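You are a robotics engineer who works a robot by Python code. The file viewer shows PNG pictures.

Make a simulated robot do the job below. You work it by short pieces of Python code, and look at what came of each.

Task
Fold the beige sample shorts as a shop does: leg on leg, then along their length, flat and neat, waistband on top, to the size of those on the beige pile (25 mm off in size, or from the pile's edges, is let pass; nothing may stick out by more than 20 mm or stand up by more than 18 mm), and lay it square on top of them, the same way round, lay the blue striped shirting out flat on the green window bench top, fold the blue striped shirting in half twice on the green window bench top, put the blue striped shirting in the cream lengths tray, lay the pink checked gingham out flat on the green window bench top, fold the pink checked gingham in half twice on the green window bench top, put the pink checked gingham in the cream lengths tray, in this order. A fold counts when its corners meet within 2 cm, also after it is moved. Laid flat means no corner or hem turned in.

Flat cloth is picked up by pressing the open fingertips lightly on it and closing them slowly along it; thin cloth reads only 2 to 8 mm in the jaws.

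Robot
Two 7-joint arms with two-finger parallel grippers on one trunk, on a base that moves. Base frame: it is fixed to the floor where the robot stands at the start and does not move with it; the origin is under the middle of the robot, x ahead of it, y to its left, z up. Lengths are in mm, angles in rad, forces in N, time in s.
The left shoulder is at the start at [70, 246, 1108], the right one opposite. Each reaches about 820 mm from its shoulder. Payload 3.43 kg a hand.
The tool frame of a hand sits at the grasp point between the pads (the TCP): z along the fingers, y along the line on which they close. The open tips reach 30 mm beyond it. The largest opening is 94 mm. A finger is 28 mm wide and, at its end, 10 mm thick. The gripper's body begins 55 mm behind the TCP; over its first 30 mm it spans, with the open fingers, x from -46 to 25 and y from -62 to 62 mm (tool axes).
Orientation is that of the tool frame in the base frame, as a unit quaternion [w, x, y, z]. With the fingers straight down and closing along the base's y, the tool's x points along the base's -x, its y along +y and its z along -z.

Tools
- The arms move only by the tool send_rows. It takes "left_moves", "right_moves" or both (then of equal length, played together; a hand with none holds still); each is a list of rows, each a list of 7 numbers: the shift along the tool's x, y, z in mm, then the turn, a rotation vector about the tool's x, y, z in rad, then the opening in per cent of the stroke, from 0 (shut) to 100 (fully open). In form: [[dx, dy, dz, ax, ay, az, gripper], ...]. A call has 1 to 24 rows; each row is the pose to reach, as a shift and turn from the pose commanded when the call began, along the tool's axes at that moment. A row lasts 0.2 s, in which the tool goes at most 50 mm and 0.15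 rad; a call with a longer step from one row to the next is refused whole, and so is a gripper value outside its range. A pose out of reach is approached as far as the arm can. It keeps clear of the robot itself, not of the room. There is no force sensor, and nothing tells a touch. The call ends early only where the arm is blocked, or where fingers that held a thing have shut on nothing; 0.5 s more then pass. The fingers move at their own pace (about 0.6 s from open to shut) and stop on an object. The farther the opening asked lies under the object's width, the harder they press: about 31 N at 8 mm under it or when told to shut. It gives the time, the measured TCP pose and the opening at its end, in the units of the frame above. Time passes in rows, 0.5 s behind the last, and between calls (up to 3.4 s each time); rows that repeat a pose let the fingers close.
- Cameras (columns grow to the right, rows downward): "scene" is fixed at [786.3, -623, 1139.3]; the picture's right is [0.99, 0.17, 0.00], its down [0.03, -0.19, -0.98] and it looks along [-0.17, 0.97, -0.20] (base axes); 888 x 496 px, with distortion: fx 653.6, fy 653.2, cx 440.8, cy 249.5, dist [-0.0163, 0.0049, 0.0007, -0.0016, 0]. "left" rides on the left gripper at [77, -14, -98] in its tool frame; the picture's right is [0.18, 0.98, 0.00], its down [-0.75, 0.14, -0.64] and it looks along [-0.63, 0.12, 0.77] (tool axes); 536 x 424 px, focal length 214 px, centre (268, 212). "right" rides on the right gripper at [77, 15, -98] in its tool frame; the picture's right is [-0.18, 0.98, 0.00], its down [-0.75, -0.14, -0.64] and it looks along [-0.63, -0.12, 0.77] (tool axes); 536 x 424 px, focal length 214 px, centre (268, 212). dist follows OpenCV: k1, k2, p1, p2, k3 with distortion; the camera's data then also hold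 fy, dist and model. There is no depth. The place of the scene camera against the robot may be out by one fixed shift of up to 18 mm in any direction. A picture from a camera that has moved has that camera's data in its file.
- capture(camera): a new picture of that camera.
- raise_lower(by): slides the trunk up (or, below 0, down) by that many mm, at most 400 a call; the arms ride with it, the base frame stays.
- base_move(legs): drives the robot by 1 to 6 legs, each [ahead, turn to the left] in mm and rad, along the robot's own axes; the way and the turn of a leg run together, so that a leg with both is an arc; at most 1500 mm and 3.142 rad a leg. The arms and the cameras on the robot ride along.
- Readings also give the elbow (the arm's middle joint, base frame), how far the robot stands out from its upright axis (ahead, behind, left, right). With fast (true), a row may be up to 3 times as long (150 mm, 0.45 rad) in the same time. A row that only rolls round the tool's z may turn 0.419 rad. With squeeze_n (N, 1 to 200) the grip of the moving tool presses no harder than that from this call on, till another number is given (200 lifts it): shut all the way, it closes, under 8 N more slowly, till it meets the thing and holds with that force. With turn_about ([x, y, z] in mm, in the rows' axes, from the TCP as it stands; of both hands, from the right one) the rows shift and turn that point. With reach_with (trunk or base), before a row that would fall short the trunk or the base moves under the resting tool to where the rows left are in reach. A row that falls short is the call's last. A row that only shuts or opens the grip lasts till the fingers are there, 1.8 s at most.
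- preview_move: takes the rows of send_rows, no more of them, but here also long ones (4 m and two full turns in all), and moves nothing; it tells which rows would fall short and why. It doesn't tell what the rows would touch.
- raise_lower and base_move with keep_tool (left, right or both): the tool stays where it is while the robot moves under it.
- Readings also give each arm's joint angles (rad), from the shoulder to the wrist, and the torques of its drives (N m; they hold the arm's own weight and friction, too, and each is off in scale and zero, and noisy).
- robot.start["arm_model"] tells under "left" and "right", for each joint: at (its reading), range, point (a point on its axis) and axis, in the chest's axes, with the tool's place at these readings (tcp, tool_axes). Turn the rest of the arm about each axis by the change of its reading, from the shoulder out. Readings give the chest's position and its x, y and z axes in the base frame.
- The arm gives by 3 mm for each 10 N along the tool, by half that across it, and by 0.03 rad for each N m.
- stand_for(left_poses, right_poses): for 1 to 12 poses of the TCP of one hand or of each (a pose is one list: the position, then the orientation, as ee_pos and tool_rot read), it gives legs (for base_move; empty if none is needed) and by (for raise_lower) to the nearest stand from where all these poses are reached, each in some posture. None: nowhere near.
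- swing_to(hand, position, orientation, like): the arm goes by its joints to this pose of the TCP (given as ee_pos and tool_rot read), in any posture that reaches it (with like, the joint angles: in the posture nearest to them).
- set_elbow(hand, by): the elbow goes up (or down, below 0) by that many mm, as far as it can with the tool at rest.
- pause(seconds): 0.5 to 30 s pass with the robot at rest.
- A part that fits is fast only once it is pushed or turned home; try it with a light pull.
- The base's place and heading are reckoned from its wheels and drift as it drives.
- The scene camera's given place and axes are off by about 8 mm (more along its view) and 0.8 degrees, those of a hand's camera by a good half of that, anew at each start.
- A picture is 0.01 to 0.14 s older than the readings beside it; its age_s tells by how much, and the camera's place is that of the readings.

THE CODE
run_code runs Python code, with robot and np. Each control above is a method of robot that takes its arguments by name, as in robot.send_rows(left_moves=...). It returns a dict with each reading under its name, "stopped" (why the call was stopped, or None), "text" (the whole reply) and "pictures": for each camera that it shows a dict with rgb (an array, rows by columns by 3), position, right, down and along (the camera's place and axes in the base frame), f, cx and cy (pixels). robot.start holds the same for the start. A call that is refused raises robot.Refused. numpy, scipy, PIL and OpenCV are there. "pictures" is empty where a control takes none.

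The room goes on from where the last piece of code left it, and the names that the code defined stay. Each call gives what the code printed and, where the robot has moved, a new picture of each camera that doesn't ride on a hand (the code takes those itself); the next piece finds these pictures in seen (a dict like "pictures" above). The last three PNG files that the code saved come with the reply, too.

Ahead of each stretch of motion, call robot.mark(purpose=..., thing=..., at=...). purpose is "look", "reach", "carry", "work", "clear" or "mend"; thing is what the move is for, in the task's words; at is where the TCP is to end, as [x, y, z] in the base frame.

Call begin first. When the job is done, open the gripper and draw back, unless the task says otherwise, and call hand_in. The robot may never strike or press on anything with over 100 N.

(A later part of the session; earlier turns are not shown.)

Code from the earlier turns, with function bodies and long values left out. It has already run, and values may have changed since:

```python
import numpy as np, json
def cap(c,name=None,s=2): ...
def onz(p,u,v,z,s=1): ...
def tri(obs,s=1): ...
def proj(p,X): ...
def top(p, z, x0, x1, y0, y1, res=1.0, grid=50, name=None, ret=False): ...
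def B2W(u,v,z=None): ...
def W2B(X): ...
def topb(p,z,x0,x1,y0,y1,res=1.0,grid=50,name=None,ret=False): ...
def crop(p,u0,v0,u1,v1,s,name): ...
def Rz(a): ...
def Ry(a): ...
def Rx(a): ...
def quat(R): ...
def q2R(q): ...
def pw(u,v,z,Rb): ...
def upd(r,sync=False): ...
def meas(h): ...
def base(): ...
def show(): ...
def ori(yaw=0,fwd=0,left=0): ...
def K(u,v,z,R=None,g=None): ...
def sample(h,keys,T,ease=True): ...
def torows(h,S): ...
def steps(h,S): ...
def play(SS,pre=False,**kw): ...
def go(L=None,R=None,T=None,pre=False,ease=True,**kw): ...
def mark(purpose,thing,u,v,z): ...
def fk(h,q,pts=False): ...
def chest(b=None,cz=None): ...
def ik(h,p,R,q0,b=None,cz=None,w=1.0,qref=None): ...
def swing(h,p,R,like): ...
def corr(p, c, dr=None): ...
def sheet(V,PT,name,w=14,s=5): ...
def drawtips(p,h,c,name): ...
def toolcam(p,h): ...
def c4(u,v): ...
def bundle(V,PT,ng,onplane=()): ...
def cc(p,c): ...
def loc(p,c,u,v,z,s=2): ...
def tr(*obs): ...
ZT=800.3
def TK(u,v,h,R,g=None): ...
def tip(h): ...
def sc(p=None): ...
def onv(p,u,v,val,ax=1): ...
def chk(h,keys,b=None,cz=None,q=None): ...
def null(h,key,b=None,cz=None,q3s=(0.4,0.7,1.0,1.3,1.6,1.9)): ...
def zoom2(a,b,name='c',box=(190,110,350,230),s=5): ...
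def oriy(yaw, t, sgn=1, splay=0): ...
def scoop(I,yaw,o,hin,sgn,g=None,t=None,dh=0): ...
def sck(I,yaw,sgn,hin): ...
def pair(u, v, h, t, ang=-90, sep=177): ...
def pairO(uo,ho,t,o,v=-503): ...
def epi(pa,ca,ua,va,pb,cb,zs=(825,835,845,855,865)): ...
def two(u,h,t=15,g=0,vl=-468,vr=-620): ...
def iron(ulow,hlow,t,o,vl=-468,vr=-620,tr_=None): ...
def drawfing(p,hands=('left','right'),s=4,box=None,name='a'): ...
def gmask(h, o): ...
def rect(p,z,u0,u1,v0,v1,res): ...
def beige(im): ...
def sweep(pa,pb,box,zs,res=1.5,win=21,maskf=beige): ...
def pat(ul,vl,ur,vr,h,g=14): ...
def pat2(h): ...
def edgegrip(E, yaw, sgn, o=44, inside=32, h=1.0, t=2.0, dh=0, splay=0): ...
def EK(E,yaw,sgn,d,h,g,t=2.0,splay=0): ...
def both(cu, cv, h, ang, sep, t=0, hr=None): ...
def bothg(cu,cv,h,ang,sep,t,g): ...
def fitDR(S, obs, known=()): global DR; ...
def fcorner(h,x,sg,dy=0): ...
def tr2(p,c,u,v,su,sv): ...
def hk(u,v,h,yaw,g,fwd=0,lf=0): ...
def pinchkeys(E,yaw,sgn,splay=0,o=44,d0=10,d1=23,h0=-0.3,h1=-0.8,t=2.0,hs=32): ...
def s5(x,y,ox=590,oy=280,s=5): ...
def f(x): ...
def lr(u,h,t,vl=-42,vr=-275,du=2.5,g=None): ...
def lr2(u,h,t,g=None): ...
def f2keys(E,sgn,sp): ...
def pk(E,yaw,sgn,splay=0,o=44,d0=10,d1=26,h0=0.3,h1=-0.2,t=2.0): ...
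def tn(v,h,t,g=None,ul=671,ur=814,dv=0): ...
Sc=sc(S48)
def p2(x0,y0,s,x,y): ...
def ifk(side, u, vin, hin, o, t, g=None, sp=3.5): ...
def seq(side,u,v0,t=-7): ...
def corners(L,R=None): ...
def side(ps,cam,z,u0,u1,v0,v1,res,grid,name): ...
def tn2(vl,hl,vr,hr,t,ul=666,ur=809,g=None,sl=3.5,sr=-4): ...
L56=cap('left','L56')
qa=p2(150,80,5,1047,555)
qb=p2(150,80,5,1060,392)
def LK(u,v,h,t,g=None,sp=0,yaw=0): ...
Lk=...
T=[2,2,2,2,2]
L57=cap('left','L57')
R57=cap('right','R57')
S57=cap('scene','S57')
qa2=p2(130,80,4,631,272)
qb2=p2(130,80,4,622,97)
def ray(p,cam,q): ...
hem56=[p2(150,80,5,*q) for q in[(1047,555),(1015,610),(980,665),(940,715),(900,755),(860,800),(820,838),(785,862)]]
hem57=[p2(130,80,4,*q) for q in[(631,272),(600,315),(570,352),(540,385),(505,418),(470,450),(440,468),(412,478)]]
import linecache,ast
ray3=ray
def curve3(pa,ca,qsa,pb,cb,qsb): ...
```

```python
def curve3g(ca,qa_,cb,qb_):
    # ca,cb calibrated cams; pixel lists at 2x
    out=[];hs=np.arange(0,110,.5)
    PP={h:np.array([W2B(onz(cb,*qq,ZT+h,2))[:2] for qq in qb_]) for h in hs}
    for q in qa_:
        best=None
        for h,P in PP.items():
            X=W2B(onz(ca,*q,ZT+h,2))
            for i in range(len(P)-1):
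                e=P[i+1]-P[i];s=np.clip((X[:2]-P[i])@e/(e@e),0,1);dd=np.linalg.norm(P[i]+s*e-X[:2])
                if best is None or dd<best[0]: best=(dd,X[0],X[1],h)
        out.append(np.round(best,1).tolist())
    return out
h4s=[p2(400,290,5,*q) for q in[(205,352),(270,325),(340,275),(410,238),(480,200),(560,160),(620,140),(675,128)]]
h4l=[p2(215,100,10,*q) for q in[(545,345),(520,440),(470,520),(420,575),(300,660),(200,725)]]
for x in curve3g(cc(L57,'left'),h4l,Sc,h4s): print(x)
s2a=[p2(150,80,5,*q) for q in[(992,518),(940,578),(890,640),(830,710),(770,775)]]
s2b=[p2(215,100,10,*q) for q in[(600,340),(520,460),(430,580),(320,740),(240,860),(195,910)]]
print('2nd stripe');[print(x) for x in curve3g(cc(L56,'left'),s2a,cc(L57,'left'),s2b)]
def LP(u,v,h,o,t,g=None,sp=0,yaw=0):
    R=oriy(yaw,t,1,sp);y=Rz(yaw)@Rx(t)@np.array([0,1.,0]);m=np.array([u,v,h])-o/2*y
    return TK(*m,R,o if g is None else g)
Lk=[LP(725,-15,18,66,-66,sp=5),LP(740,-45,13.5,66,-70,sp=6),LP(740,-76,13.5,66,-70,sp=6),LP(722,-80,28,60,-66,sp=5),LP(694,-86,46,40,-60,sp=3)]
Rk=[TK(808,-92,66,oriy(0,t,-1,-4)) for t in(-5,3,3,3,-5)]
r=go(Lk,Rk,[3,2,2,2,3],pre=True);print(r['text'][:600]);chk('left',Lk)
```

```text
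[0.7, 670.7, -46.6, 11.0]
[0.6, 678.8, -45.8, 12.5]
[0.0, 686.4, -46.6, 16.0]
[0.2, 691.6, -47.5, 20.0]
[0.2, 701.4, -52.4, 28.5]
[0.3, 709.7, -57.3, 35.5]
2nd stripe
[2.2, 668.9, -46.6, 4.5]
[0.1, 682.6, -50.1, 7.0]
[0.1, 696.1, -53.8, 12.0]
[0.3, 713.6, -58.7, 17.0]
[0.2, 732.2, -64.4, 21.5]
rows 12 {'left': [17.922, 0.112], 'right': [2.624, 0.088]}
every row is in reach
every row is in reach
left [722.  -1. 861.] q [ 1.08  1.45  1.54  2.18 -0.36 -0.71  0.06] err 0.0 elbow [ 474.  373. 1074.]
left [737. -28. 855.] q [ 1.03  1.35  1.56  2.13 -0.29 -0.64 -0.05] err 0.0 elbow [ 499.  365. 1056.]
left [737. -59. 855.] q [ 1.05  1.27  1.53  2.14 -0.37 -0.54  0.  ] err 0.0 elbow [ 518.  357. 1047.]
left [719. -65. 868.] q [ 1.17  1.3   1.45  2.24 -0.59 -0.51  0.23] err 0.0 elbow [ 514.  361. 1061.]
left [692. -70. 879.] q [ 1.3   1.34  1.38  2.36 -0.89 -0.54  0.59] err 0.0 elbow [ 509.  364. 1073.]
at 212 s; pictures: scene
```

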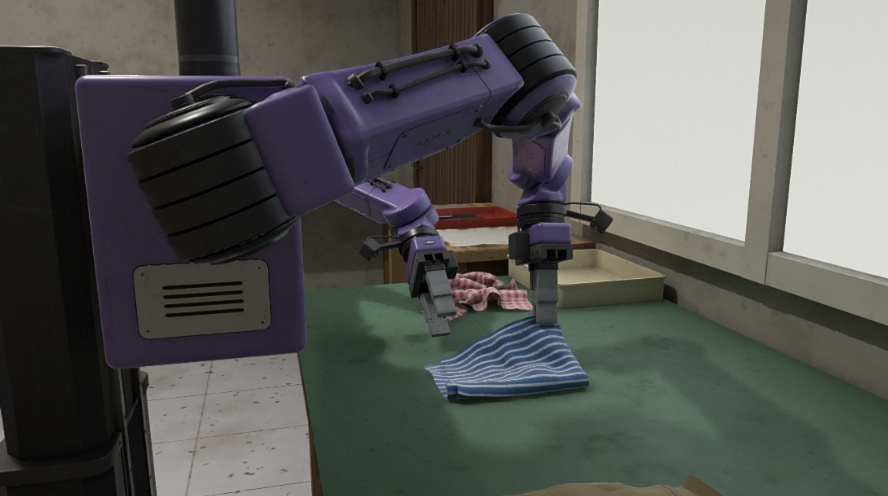

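```python
Lk=[LP(725,-15,18,66,-66,sp=5),LP(741,-43,13.5,66,-70,sp=6),LP(741,-76,13.5,66,-70,sp=6)]
Rk=[TK(808,-92,67,oriy(0,t,-1,-4)) for t in(-6,0,0)]
r=go(Lk,Rk,[3,2,3],pre=True);assert 'short' not in r['text']
mark('mend','blue striped shirting',737,-59,ZT+55)
r=go(Lk,Rk,[3,2,3])
L58=cap('left','L58'); R58=cap('right','R58'); S58=cap('scene','S58')
crop(S58,400,290,610,410,5,'c');crop(L58,130,40,390,260,4,'a');crop(R58,150,80,410,280,4,'b')
```

```text
rows 8 {'left': [15.935, 0.112], 'right': [2.484, 0.078]}
every row is in reach
rows 8 {'left': [15.935, 0.112], 'right': [2.484, 0.078]}
t 214.3 stopped None base [ 3.465e+02 -1.563e+02 -3.000e-01] chest z 1102.9
left [738.2 -59.  855.5] err [0.3 0.2 0.5] rot err [-0.   0.1 -0.1] open 65.6 q [1.09, 1.27, 1.5, 2.14, -0.35, -0.55, -0.0] elbow [ 518.  356. 1048.]
right [810.2 -91.5 897.7] err [0.1 0.5 0.5] rot err [-0.3 -0.2 -0.2] open 2.7 q [1.92, 0.01, 1.12, 1.4, -0.63, -1.48, -1.5] elbow [ 691. -382. 1190.]
at 214 s; pictures: scene, c.png, a.png, b.png
```

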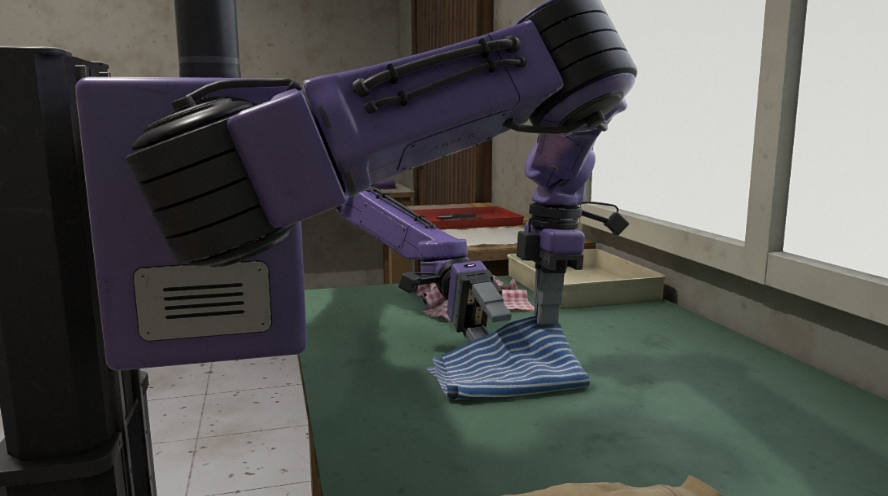

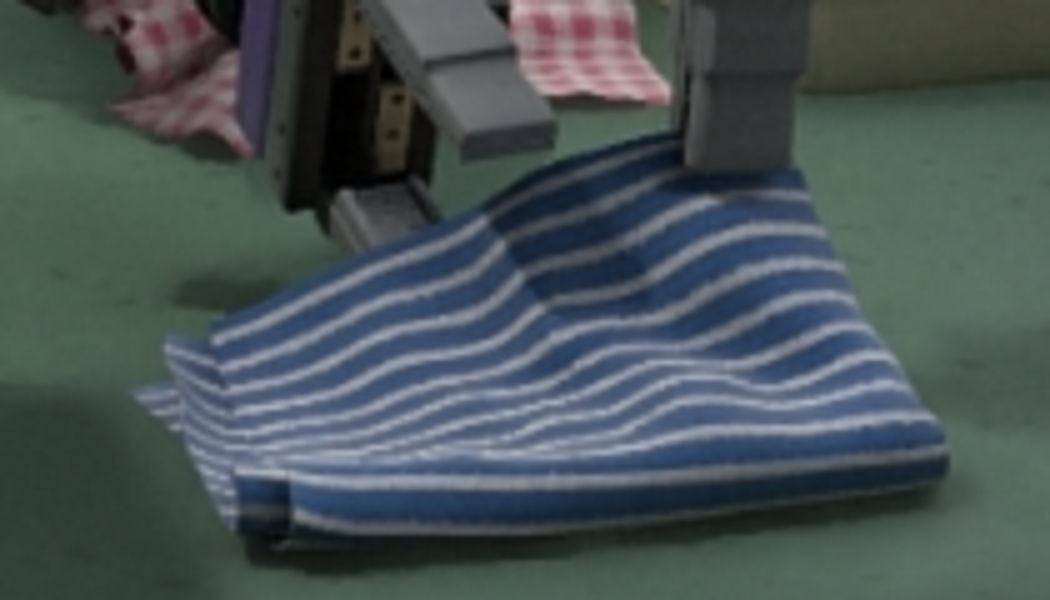

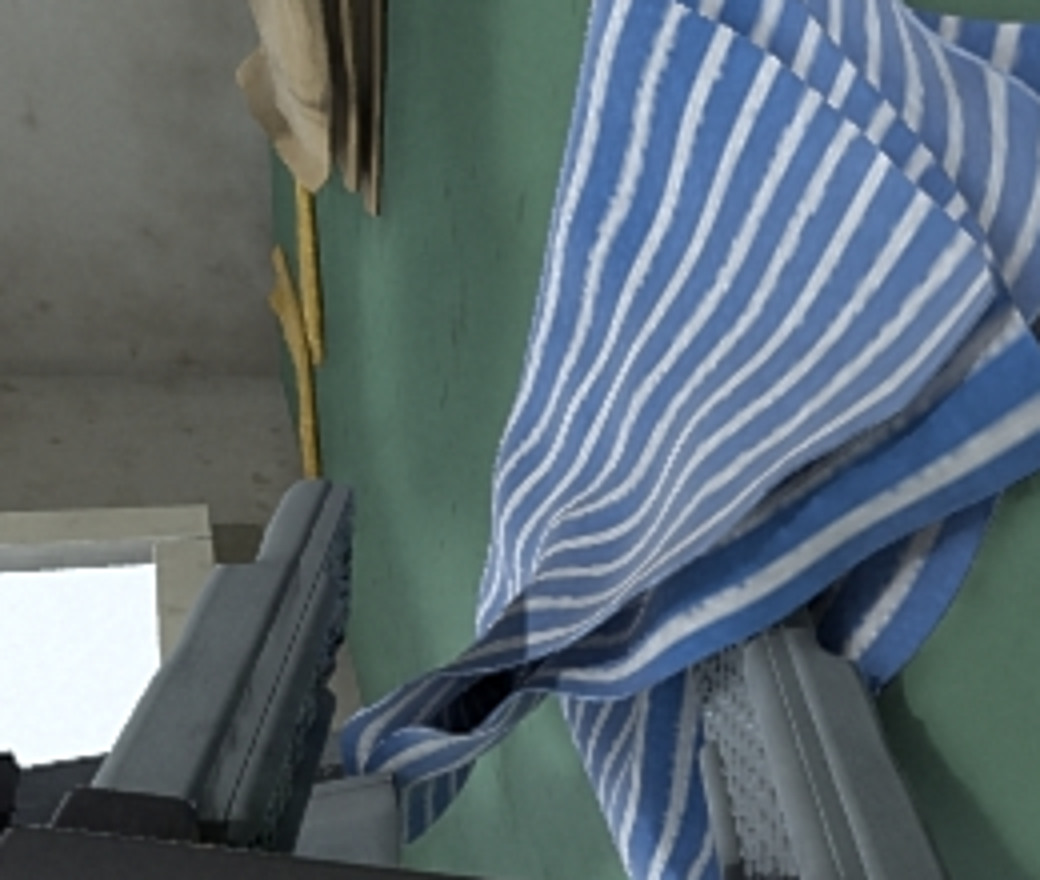

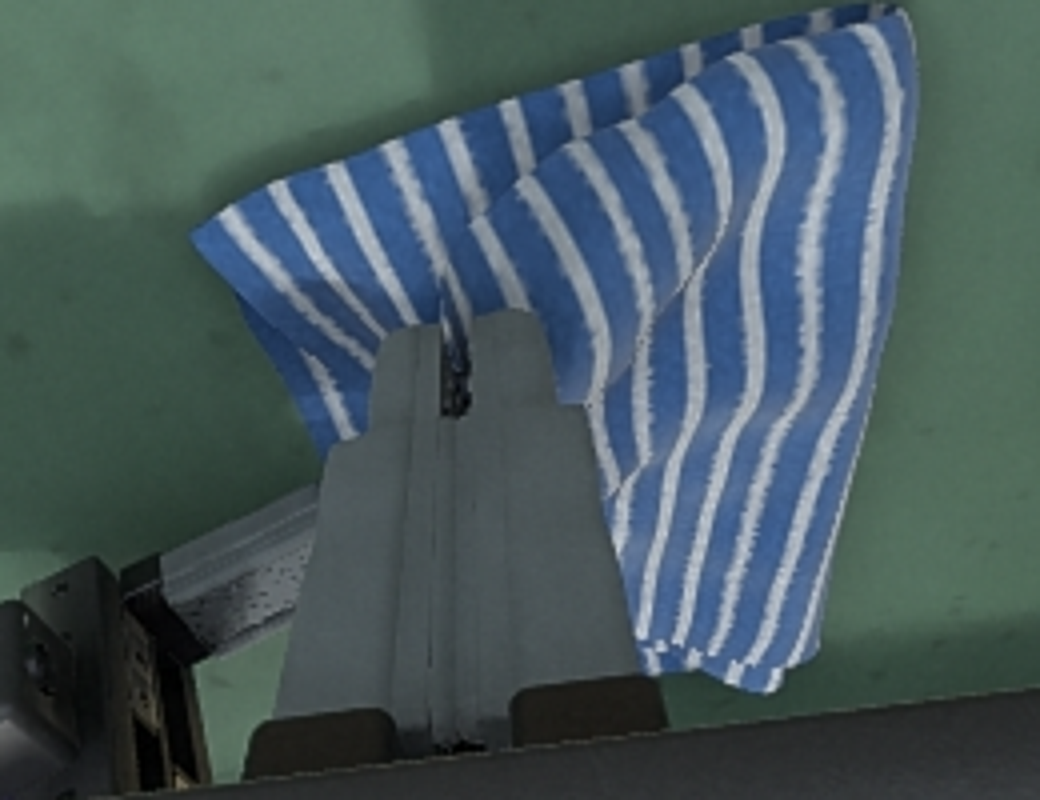

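```python
crop(L58,230,0,500,300,4,'a');crop(L58,280,150,400,280,9,'b');crop(S58,415,335,475,405,14,'c')
```

```text
at 214 s; pictures: a.png, b.png, c.png
```

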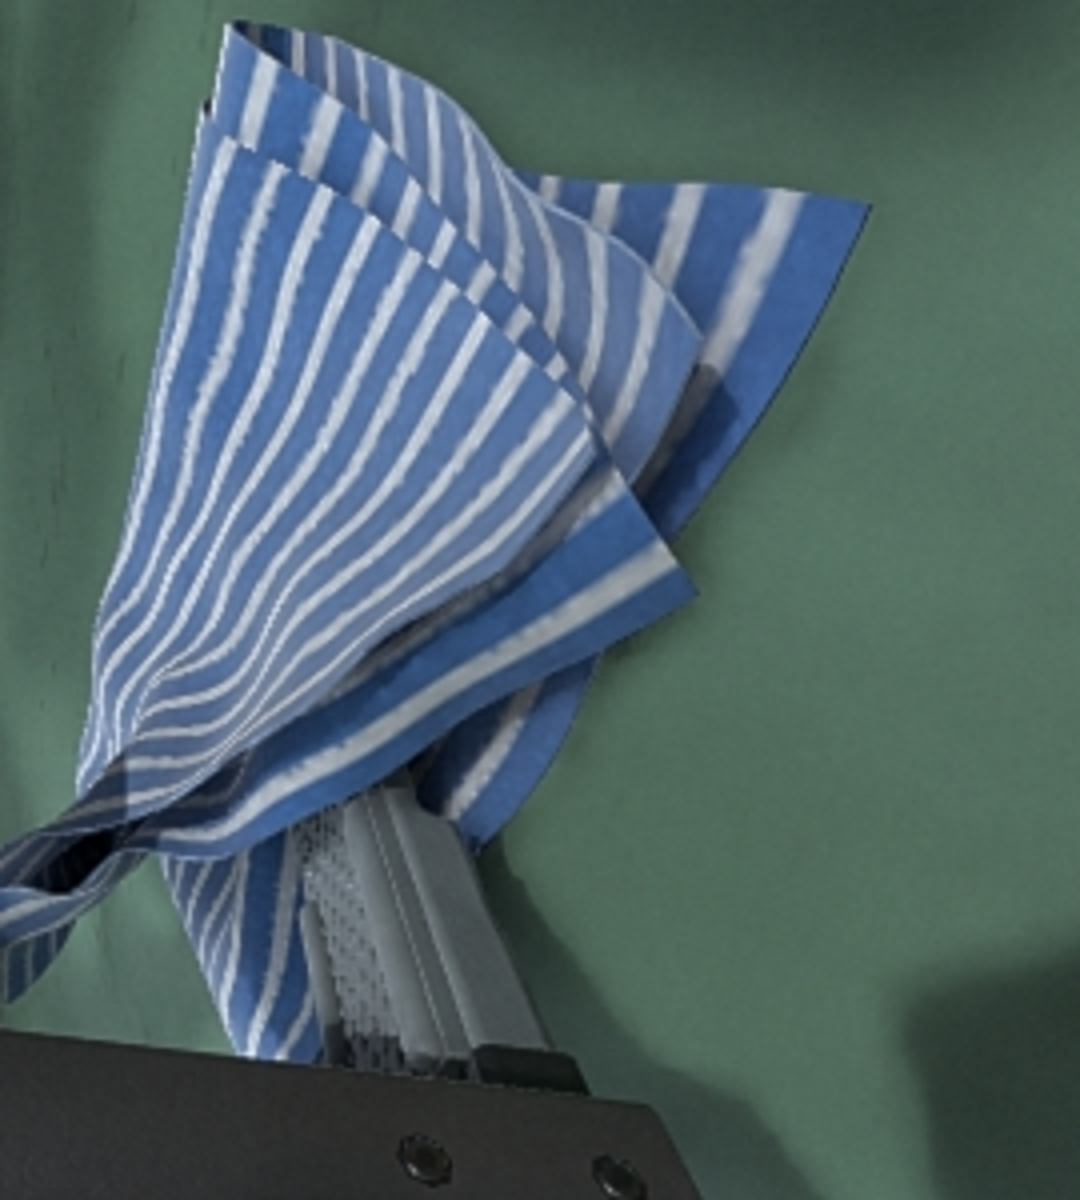

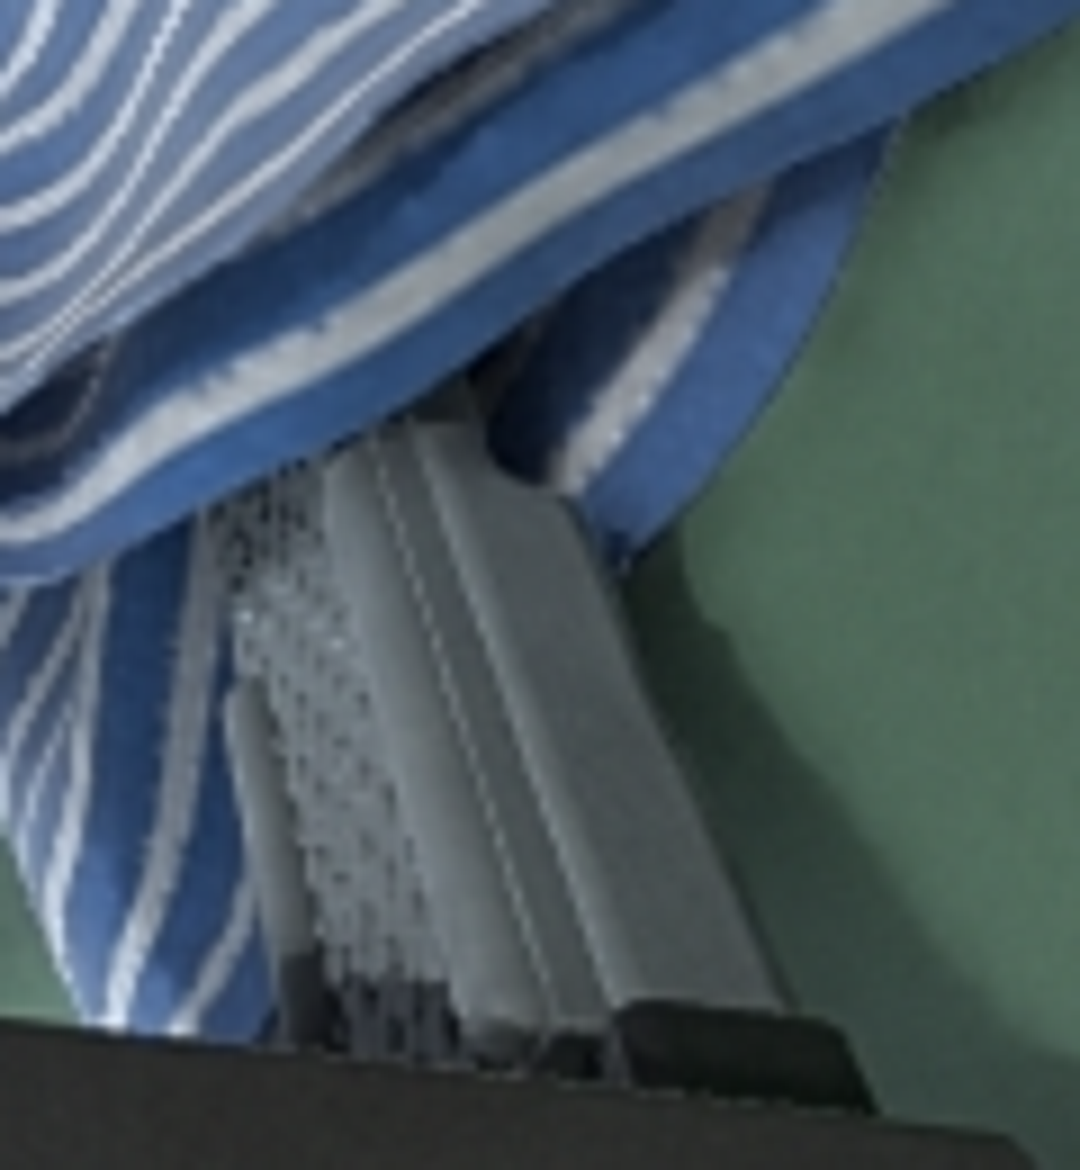

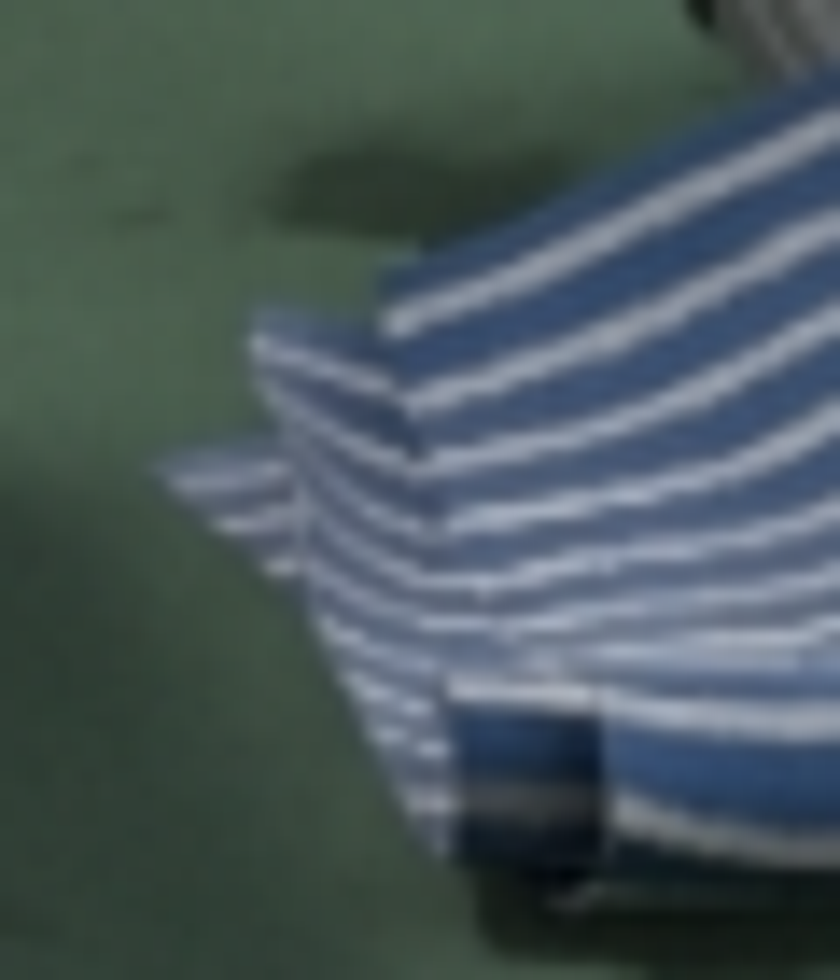

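```python
Lk=[LP(741,-40,13.5,66,-70,sp=6),LP(748,-26,21,68,-72,sp=6)]
r=go(Lk,None,[3,2],pre=True);assert 'short' not in r['text']
r=go(Lk,None,[3,2])
L59=cap('left','L59'); R59=cap('right','R59'); S59=cap('scene','S59')
crop(S59,400,290,610,410,5,'c');crop(L59,170,0,450,280,4,'a');crop(R59,150,80,410,280,4,'b')
```

```text
rows 5 {'left': [13.703, 0.019]}
every row is in reach
rows 5 {'left': [13.703, 0.019]}
t 215.9 stopped None base [ 3.465e+02 -1.563e+02 -3.000e-01] chest z 1102.9
left [745.7  -7.3 863.2] err [0.8 0.9 0.3] rot err [-0.1 -0.1  0.1] open 68.6 q [1.07, 1.38, 1.54, 2.08, -0.15, -0.74, -0.1] elbow [ 490.  367. 1062.]
right [810.1 -91.5 897.7] err [-0.   0.5  0.5] rot err [-0.3 -0.2 -0.2] open 2.7 q [1.92, 0.01, 1.12, 1.4, -0.63, -1.48, -1.5] elbow [ 691. -382. 1190.]
at 216 s; pictures: scene, c.png, a.png, b.png
```

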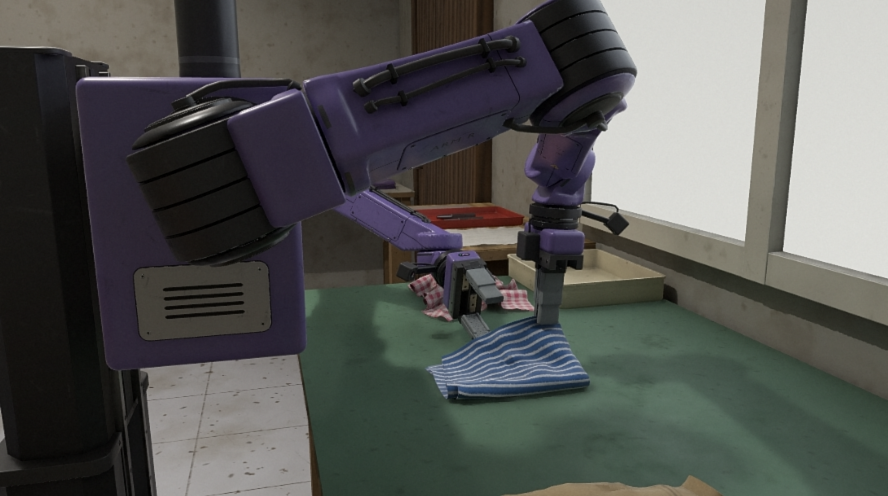

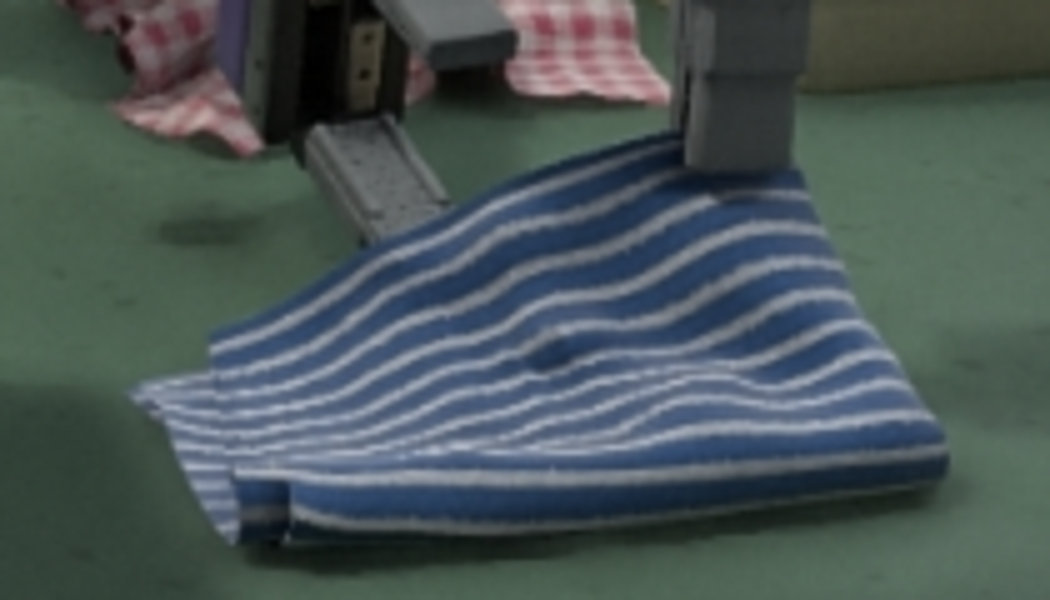

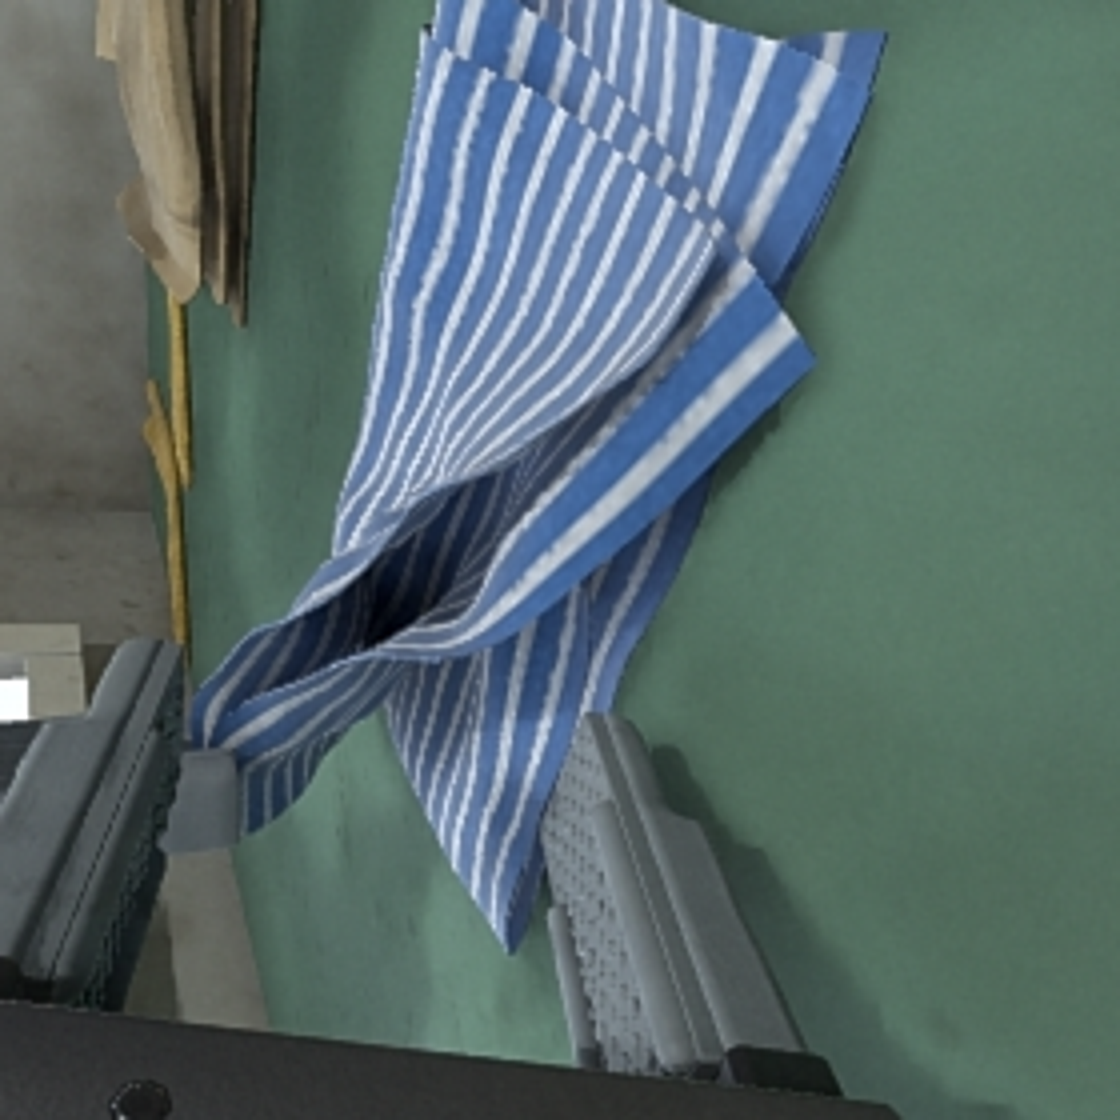

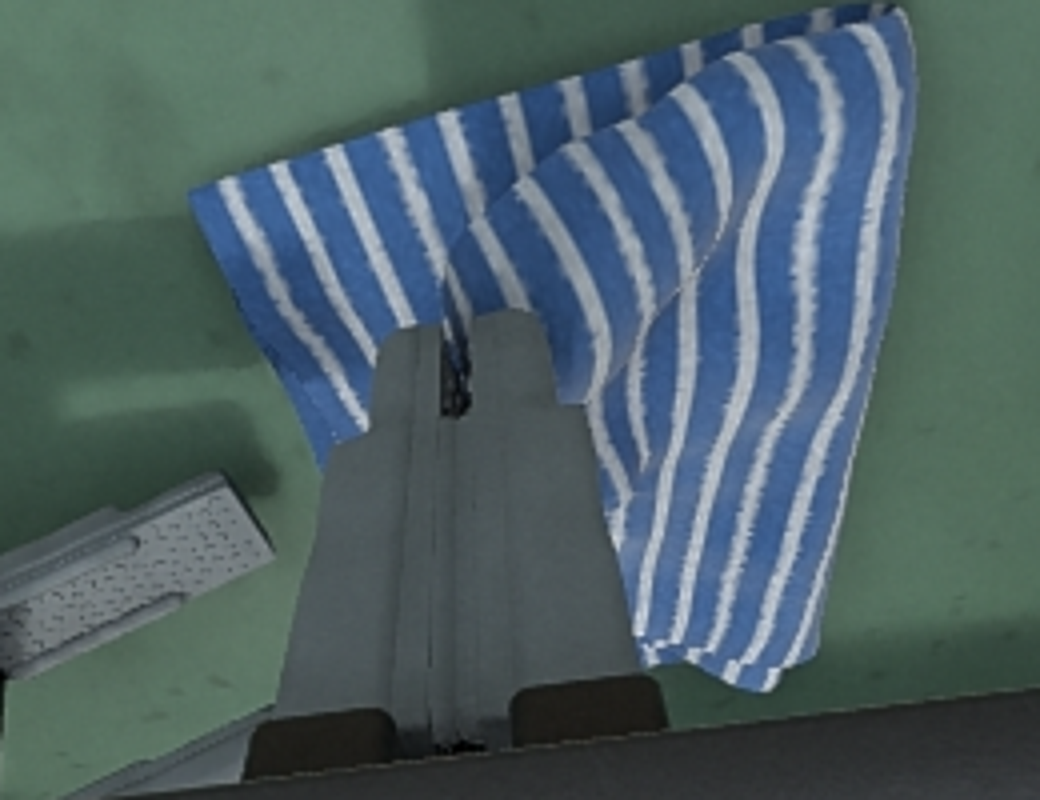

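```python
def atv(p,cam,q,v):
    a,d=ray3(p,cam,q);h=(v-a[1])/d[1];X=a+d*h;return [round(X[0],1),v,round(h,1)]
print('layer1',[loc(L59,'left',*p2(170,0,4,*q),ZT+1).tolist() for q in[(885,33),(785,300),(705,505),(660,600),(615,700)]])
for q in[(612,560),(600,600),(590,660),(575,720),(545,810),(513,950)]:
    print('layer2',[atv(L59,'left',p2(170,0,4,*q),v) for v in(-40,-44,-48)])
h3a=[p2(170,0,4,*q) for q in[(815,355),(740,440),(660,520),(590,580),(520,630),(450,658),(380,652),(300,680),(235,712)]]
for x in curve3g(cc(L59,'left'),h3a,cc(L57,'left'),hem57): print(x)
for x in curve3g(cc(L59,'left'),h3a,cc(L56,'left'),hem56): print(x)
crop(L59,270,120,360,200,12,'a')
```

```text
layer1 [[646.6, -49.6, 801.3], [675.2, -46.3, 801.3], [705.0, -43.6, 801.3], [723.5, -44.0, 801.3], [746.4, -43.9, 801.3]]
layer2 [[np.float64(713.6), -40, np.float64(17.5)], [np.float64(715.7), -44, np.float64(14.6)], [np.float64(717.9), -48, np.float64(11.6)]]
layer2 [[np.float64(721.1), -40, np.float64(16.8)], [np.float64(723.6), -44, np.float64(13.8)], [np.float64(726.0), -48, np.float64(10.8)]]
layer2 [[np.float64(733.7), -40, np.float64(13.8)], [np.float64(736.6), -44, np.float64(10.7)], [np.float64(739.5), -48, np.float64(7.6)]]
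layer2 [[np.float64(747.9), -40, np.float64(11.6)], [np.float64(751.3), -44, np.float64(8.4)], [np.float64(754.6), -48, np.float64(5.2)]]
layer2 [[np.float64(773.3), -40, np.float64(9.5)], [np.float64(777.5), -44, np.float64(6.3)], [np.float64(781.8), -48, np.float64(3.0)]]
layer2 [[np.float64(826.7), -40, np.float64(0.6)], [np.float64(832.8), -44, np.float64(-2.9)], [np.float64(839.0), -48, np.float64(-6.5)]]
[0.0, 676.4, -25.7, 10.0]
[0.1, 689.3, -30.3, 11.5]
[0.0, 704.7, -36.8, 14.0]
[0.0, 719.6, -43.9, 17.5]
[0.0, 733.9, -50.3, 24.0]
[0.1, 747.3, -60.5, 31.5]
[15.0, 708.4, -7.3, 69.0]
[24.1, 685.9, 28.1, 89.0]
[27.9, 676.1, 43.5, 96.5]
[0.2, 678.6, -34.3, 2.0]
[0.0, 691.2, -35.5, 7.0]
[0.3, 705.4, -38.1, 13.0]
[0.3, 719.2, -43.2, 18.0]
[0.3, 732.4, -47.9, 25.5]
[2.4, 744.0, -55.8, 34.0]
[18.1, 741.4, -54.4, 49.5]
[40.6, 742.1, -47.2, 66.5]
[58.5, 739.9, -36.2, 80.0]
at 216 s; pictures: a.png
```

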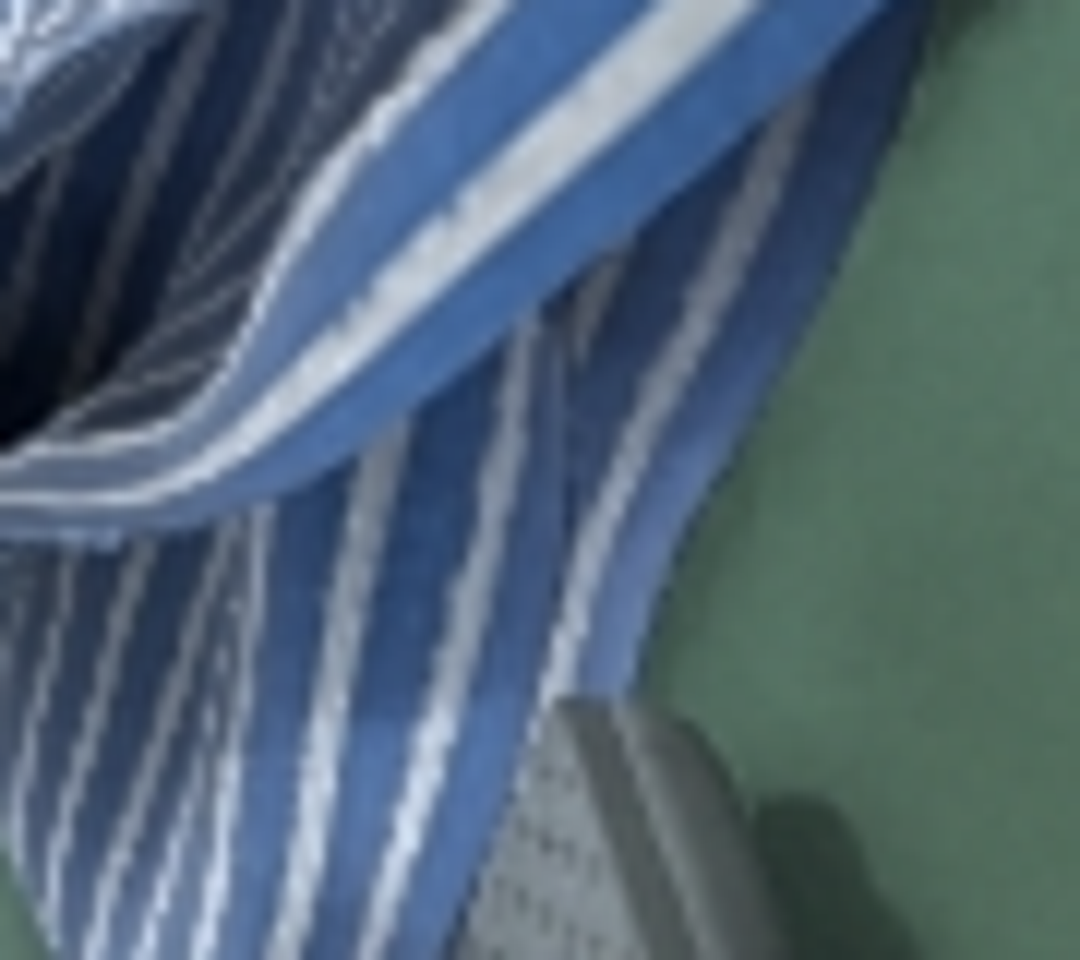

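```python
Lk=[LP(752,-48,23.5,68,-72,sp=6),LP(752,-76,25,68,-72,sp=6),LP(738,-80,34,66,-70,sp=6),LP(700,-80,44,50,-66,sp=4)]
Rk=[TK(808,-92,67,oriy(0,0,-1,-4))]*3+[TK(810,-84,60,oriy(0,-5,-1,-5))]
T=[2,2,2,4]
r=go(Lk,Rk,T,pre=True);print(r['text'][:300]);assert 'short' not in r['text']
r=go(Lk,Rk,T)
L60=cap('left','L60'); R60=cap('right','R60'); S60=cap('scene','S60')
crop(S60,400,290,610,410,5,'c');crop(L60,170,0,450,280,4,'a');crop(R60,150,80,410,280,4,'b')
```

```text
rows 10 {'left': [16.012, 0.023], 'right': [4.401, 0.03]}
every row is in reach
every row is in reach
rows 10 {'left': [16.012, 0.023], 'right': [4.401, 0.03]}
t 218.5 stopped None base [ 3.465e+02 -1.563e+02 -3.000e-01] chest z 1103.2
left [698.2 -62.7 879.6] err [0.3 0.1 0.3] rot err [-0.2 -0.   0.2] open 49.7 q [1.23, 1.37, 1.41, 2.32, -0.59, -0.52, 0.25] elbow [ 498.  366. 1069.]
right [812.3 -81.  889.9] err [-0.3  0.4 -0.2] rot err [-0.2  0.1 -0.1] open 2.7 q [1.9, -0.1, 1.09, 1.28, -0.56, -1.59, -1.48] elbow [ 689. -350. 1182.]
at 219 s; pictures: scene, c.png, a.png, b.png
```

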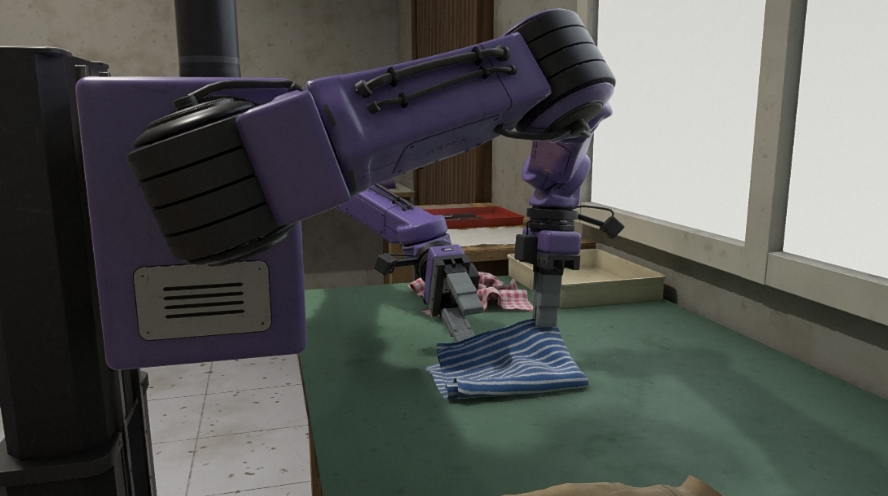

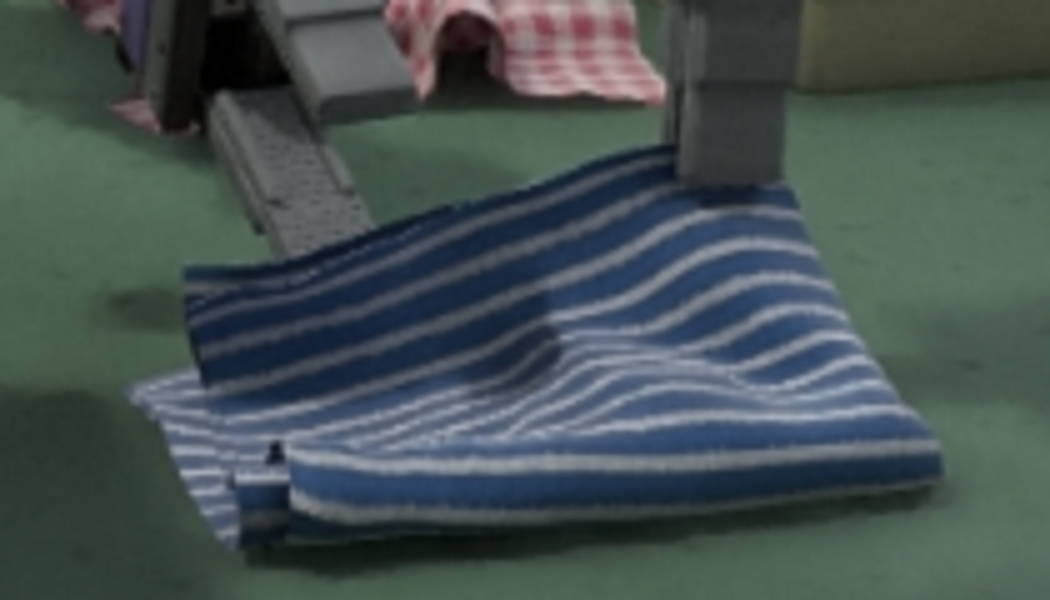

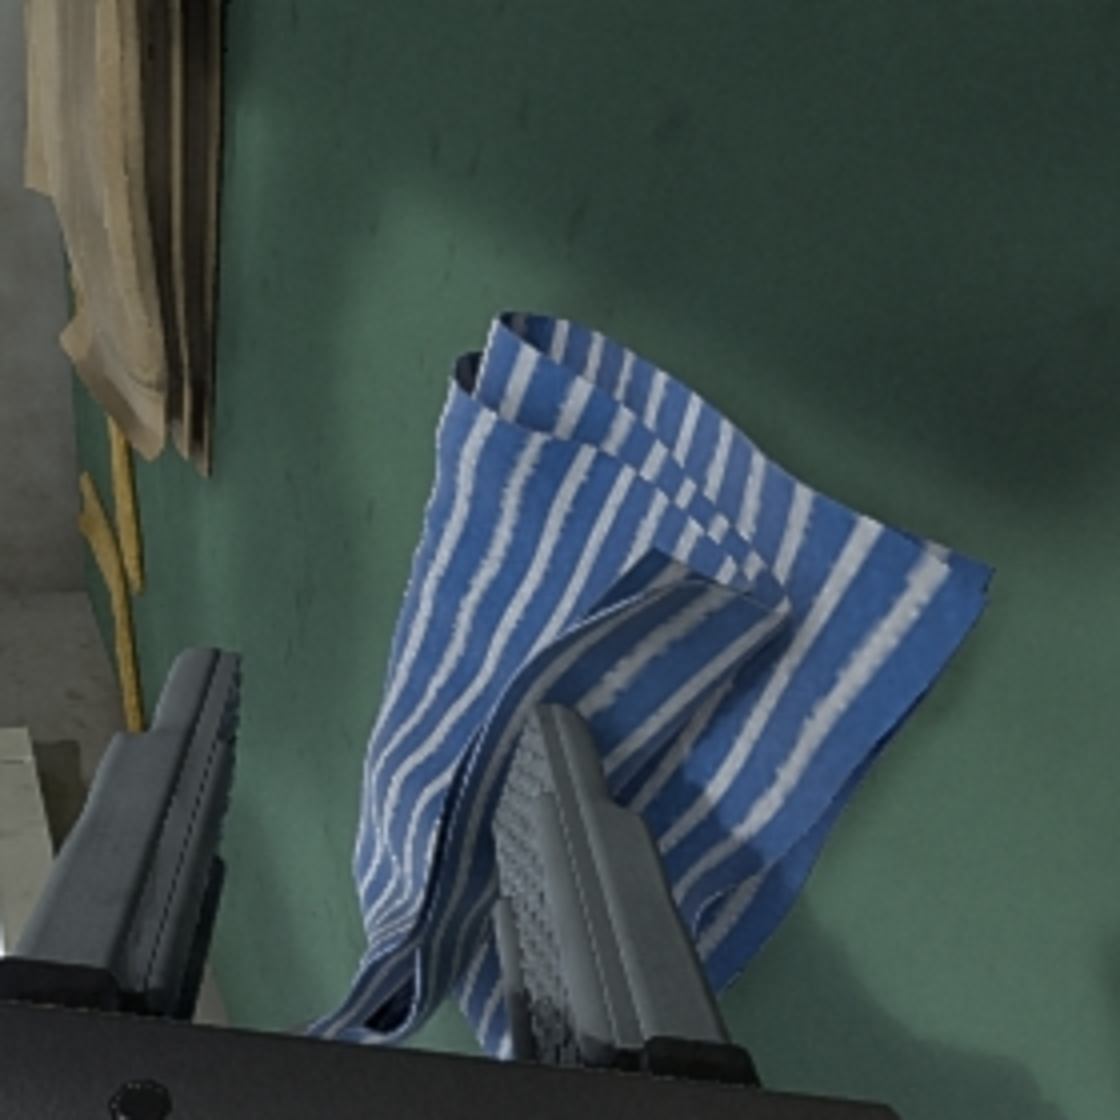

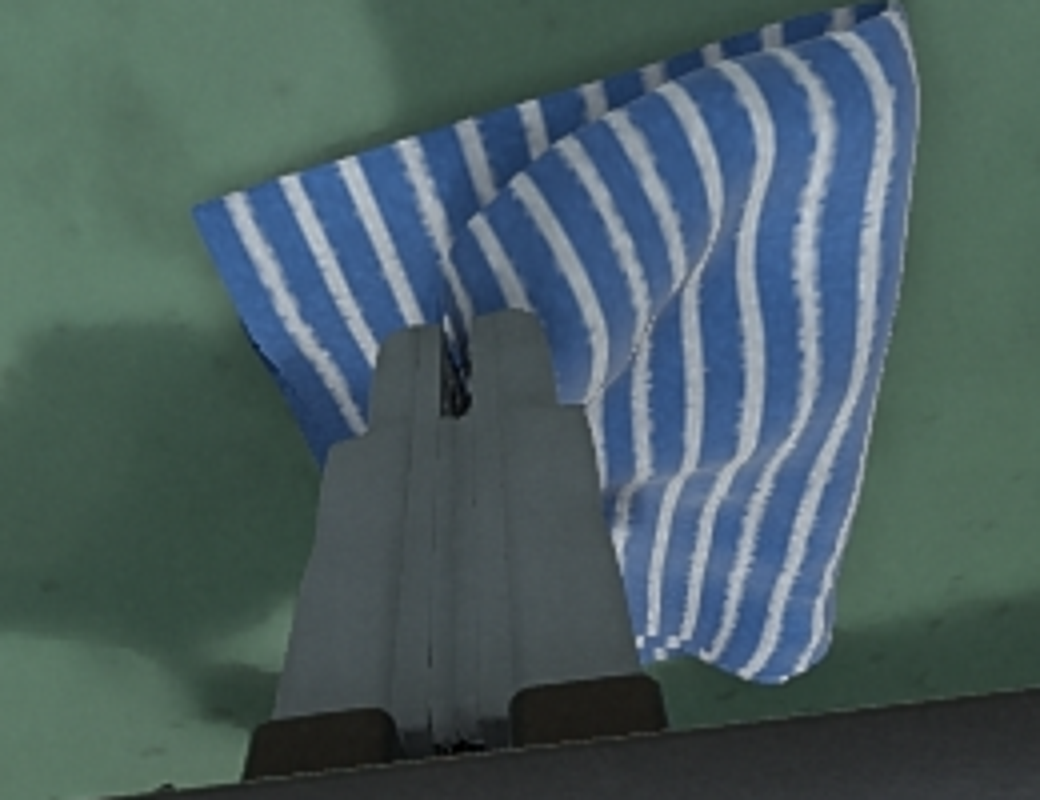

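```python
print('A',tr2(L60,'left',*p2(170,0,4,657,548),400+186/5-.5,290+268/5-.5))
ha=[p2(170,0,4,*q) for q in[(657,548),(610,600),(560,640),(515,685),(480,745),(450,820),(425,900)]]
hs_=[p2(400,290,5,*q) for q in[(186,268),(230,265),(280,259),(330,245),(380,226),(440,208),(500,193),(560,168),(620,148),(670,143)]]
for x in curve3g(cc(L60,'left'),ha,Sc,hs_): print(x)
ea=[p2(170,0,4,*q) for q in[(690,572),(735,592),(780,612),(790,615),(765,575),(720,520)]]
es=[p2(400,290,5,*q) for q in[(186,268),(186,290),(188,325),(198,355),(207,385),(215,420),(225,460)]]
for x in curve3g(cc(L60,'left'),ea,Sc,es): print('edge',x)
crop(L60,280,120,400,230,9,'a');crop(S60,425,330,495,405,13,'c')
```

```text
A (array([653.2, -69.9, 843.5]), [1.4, 1.4])
[3.3, 651.8, -69.4, 43.0]
[0.6, 661.6, -72.7, 44.5]
[0.8, 671.5, -77.9, 46.5]
[0.8, 682.6, -81.8, 49.0]
[0.5, 695.7, -82.7, 51.5]
[0.8, 710.9, -79.8, 55.0]
[0.5, 729.8, -77.0, 57.0]
edge [0.0, 655.1, -68.5, 36.0]
edge [0.1, 656.2, -64.6, 30.0]
edge [0.1, 657.5, -60.9, 23.5]
edge [0.1, 658.2, -60.9, 21.0]
edge [0.0, 658.1, -72.3, 16.0]
edge [0.1, 656.6, -88.0, 13.5]
at 219 s; pictures: a.png, c.png
```

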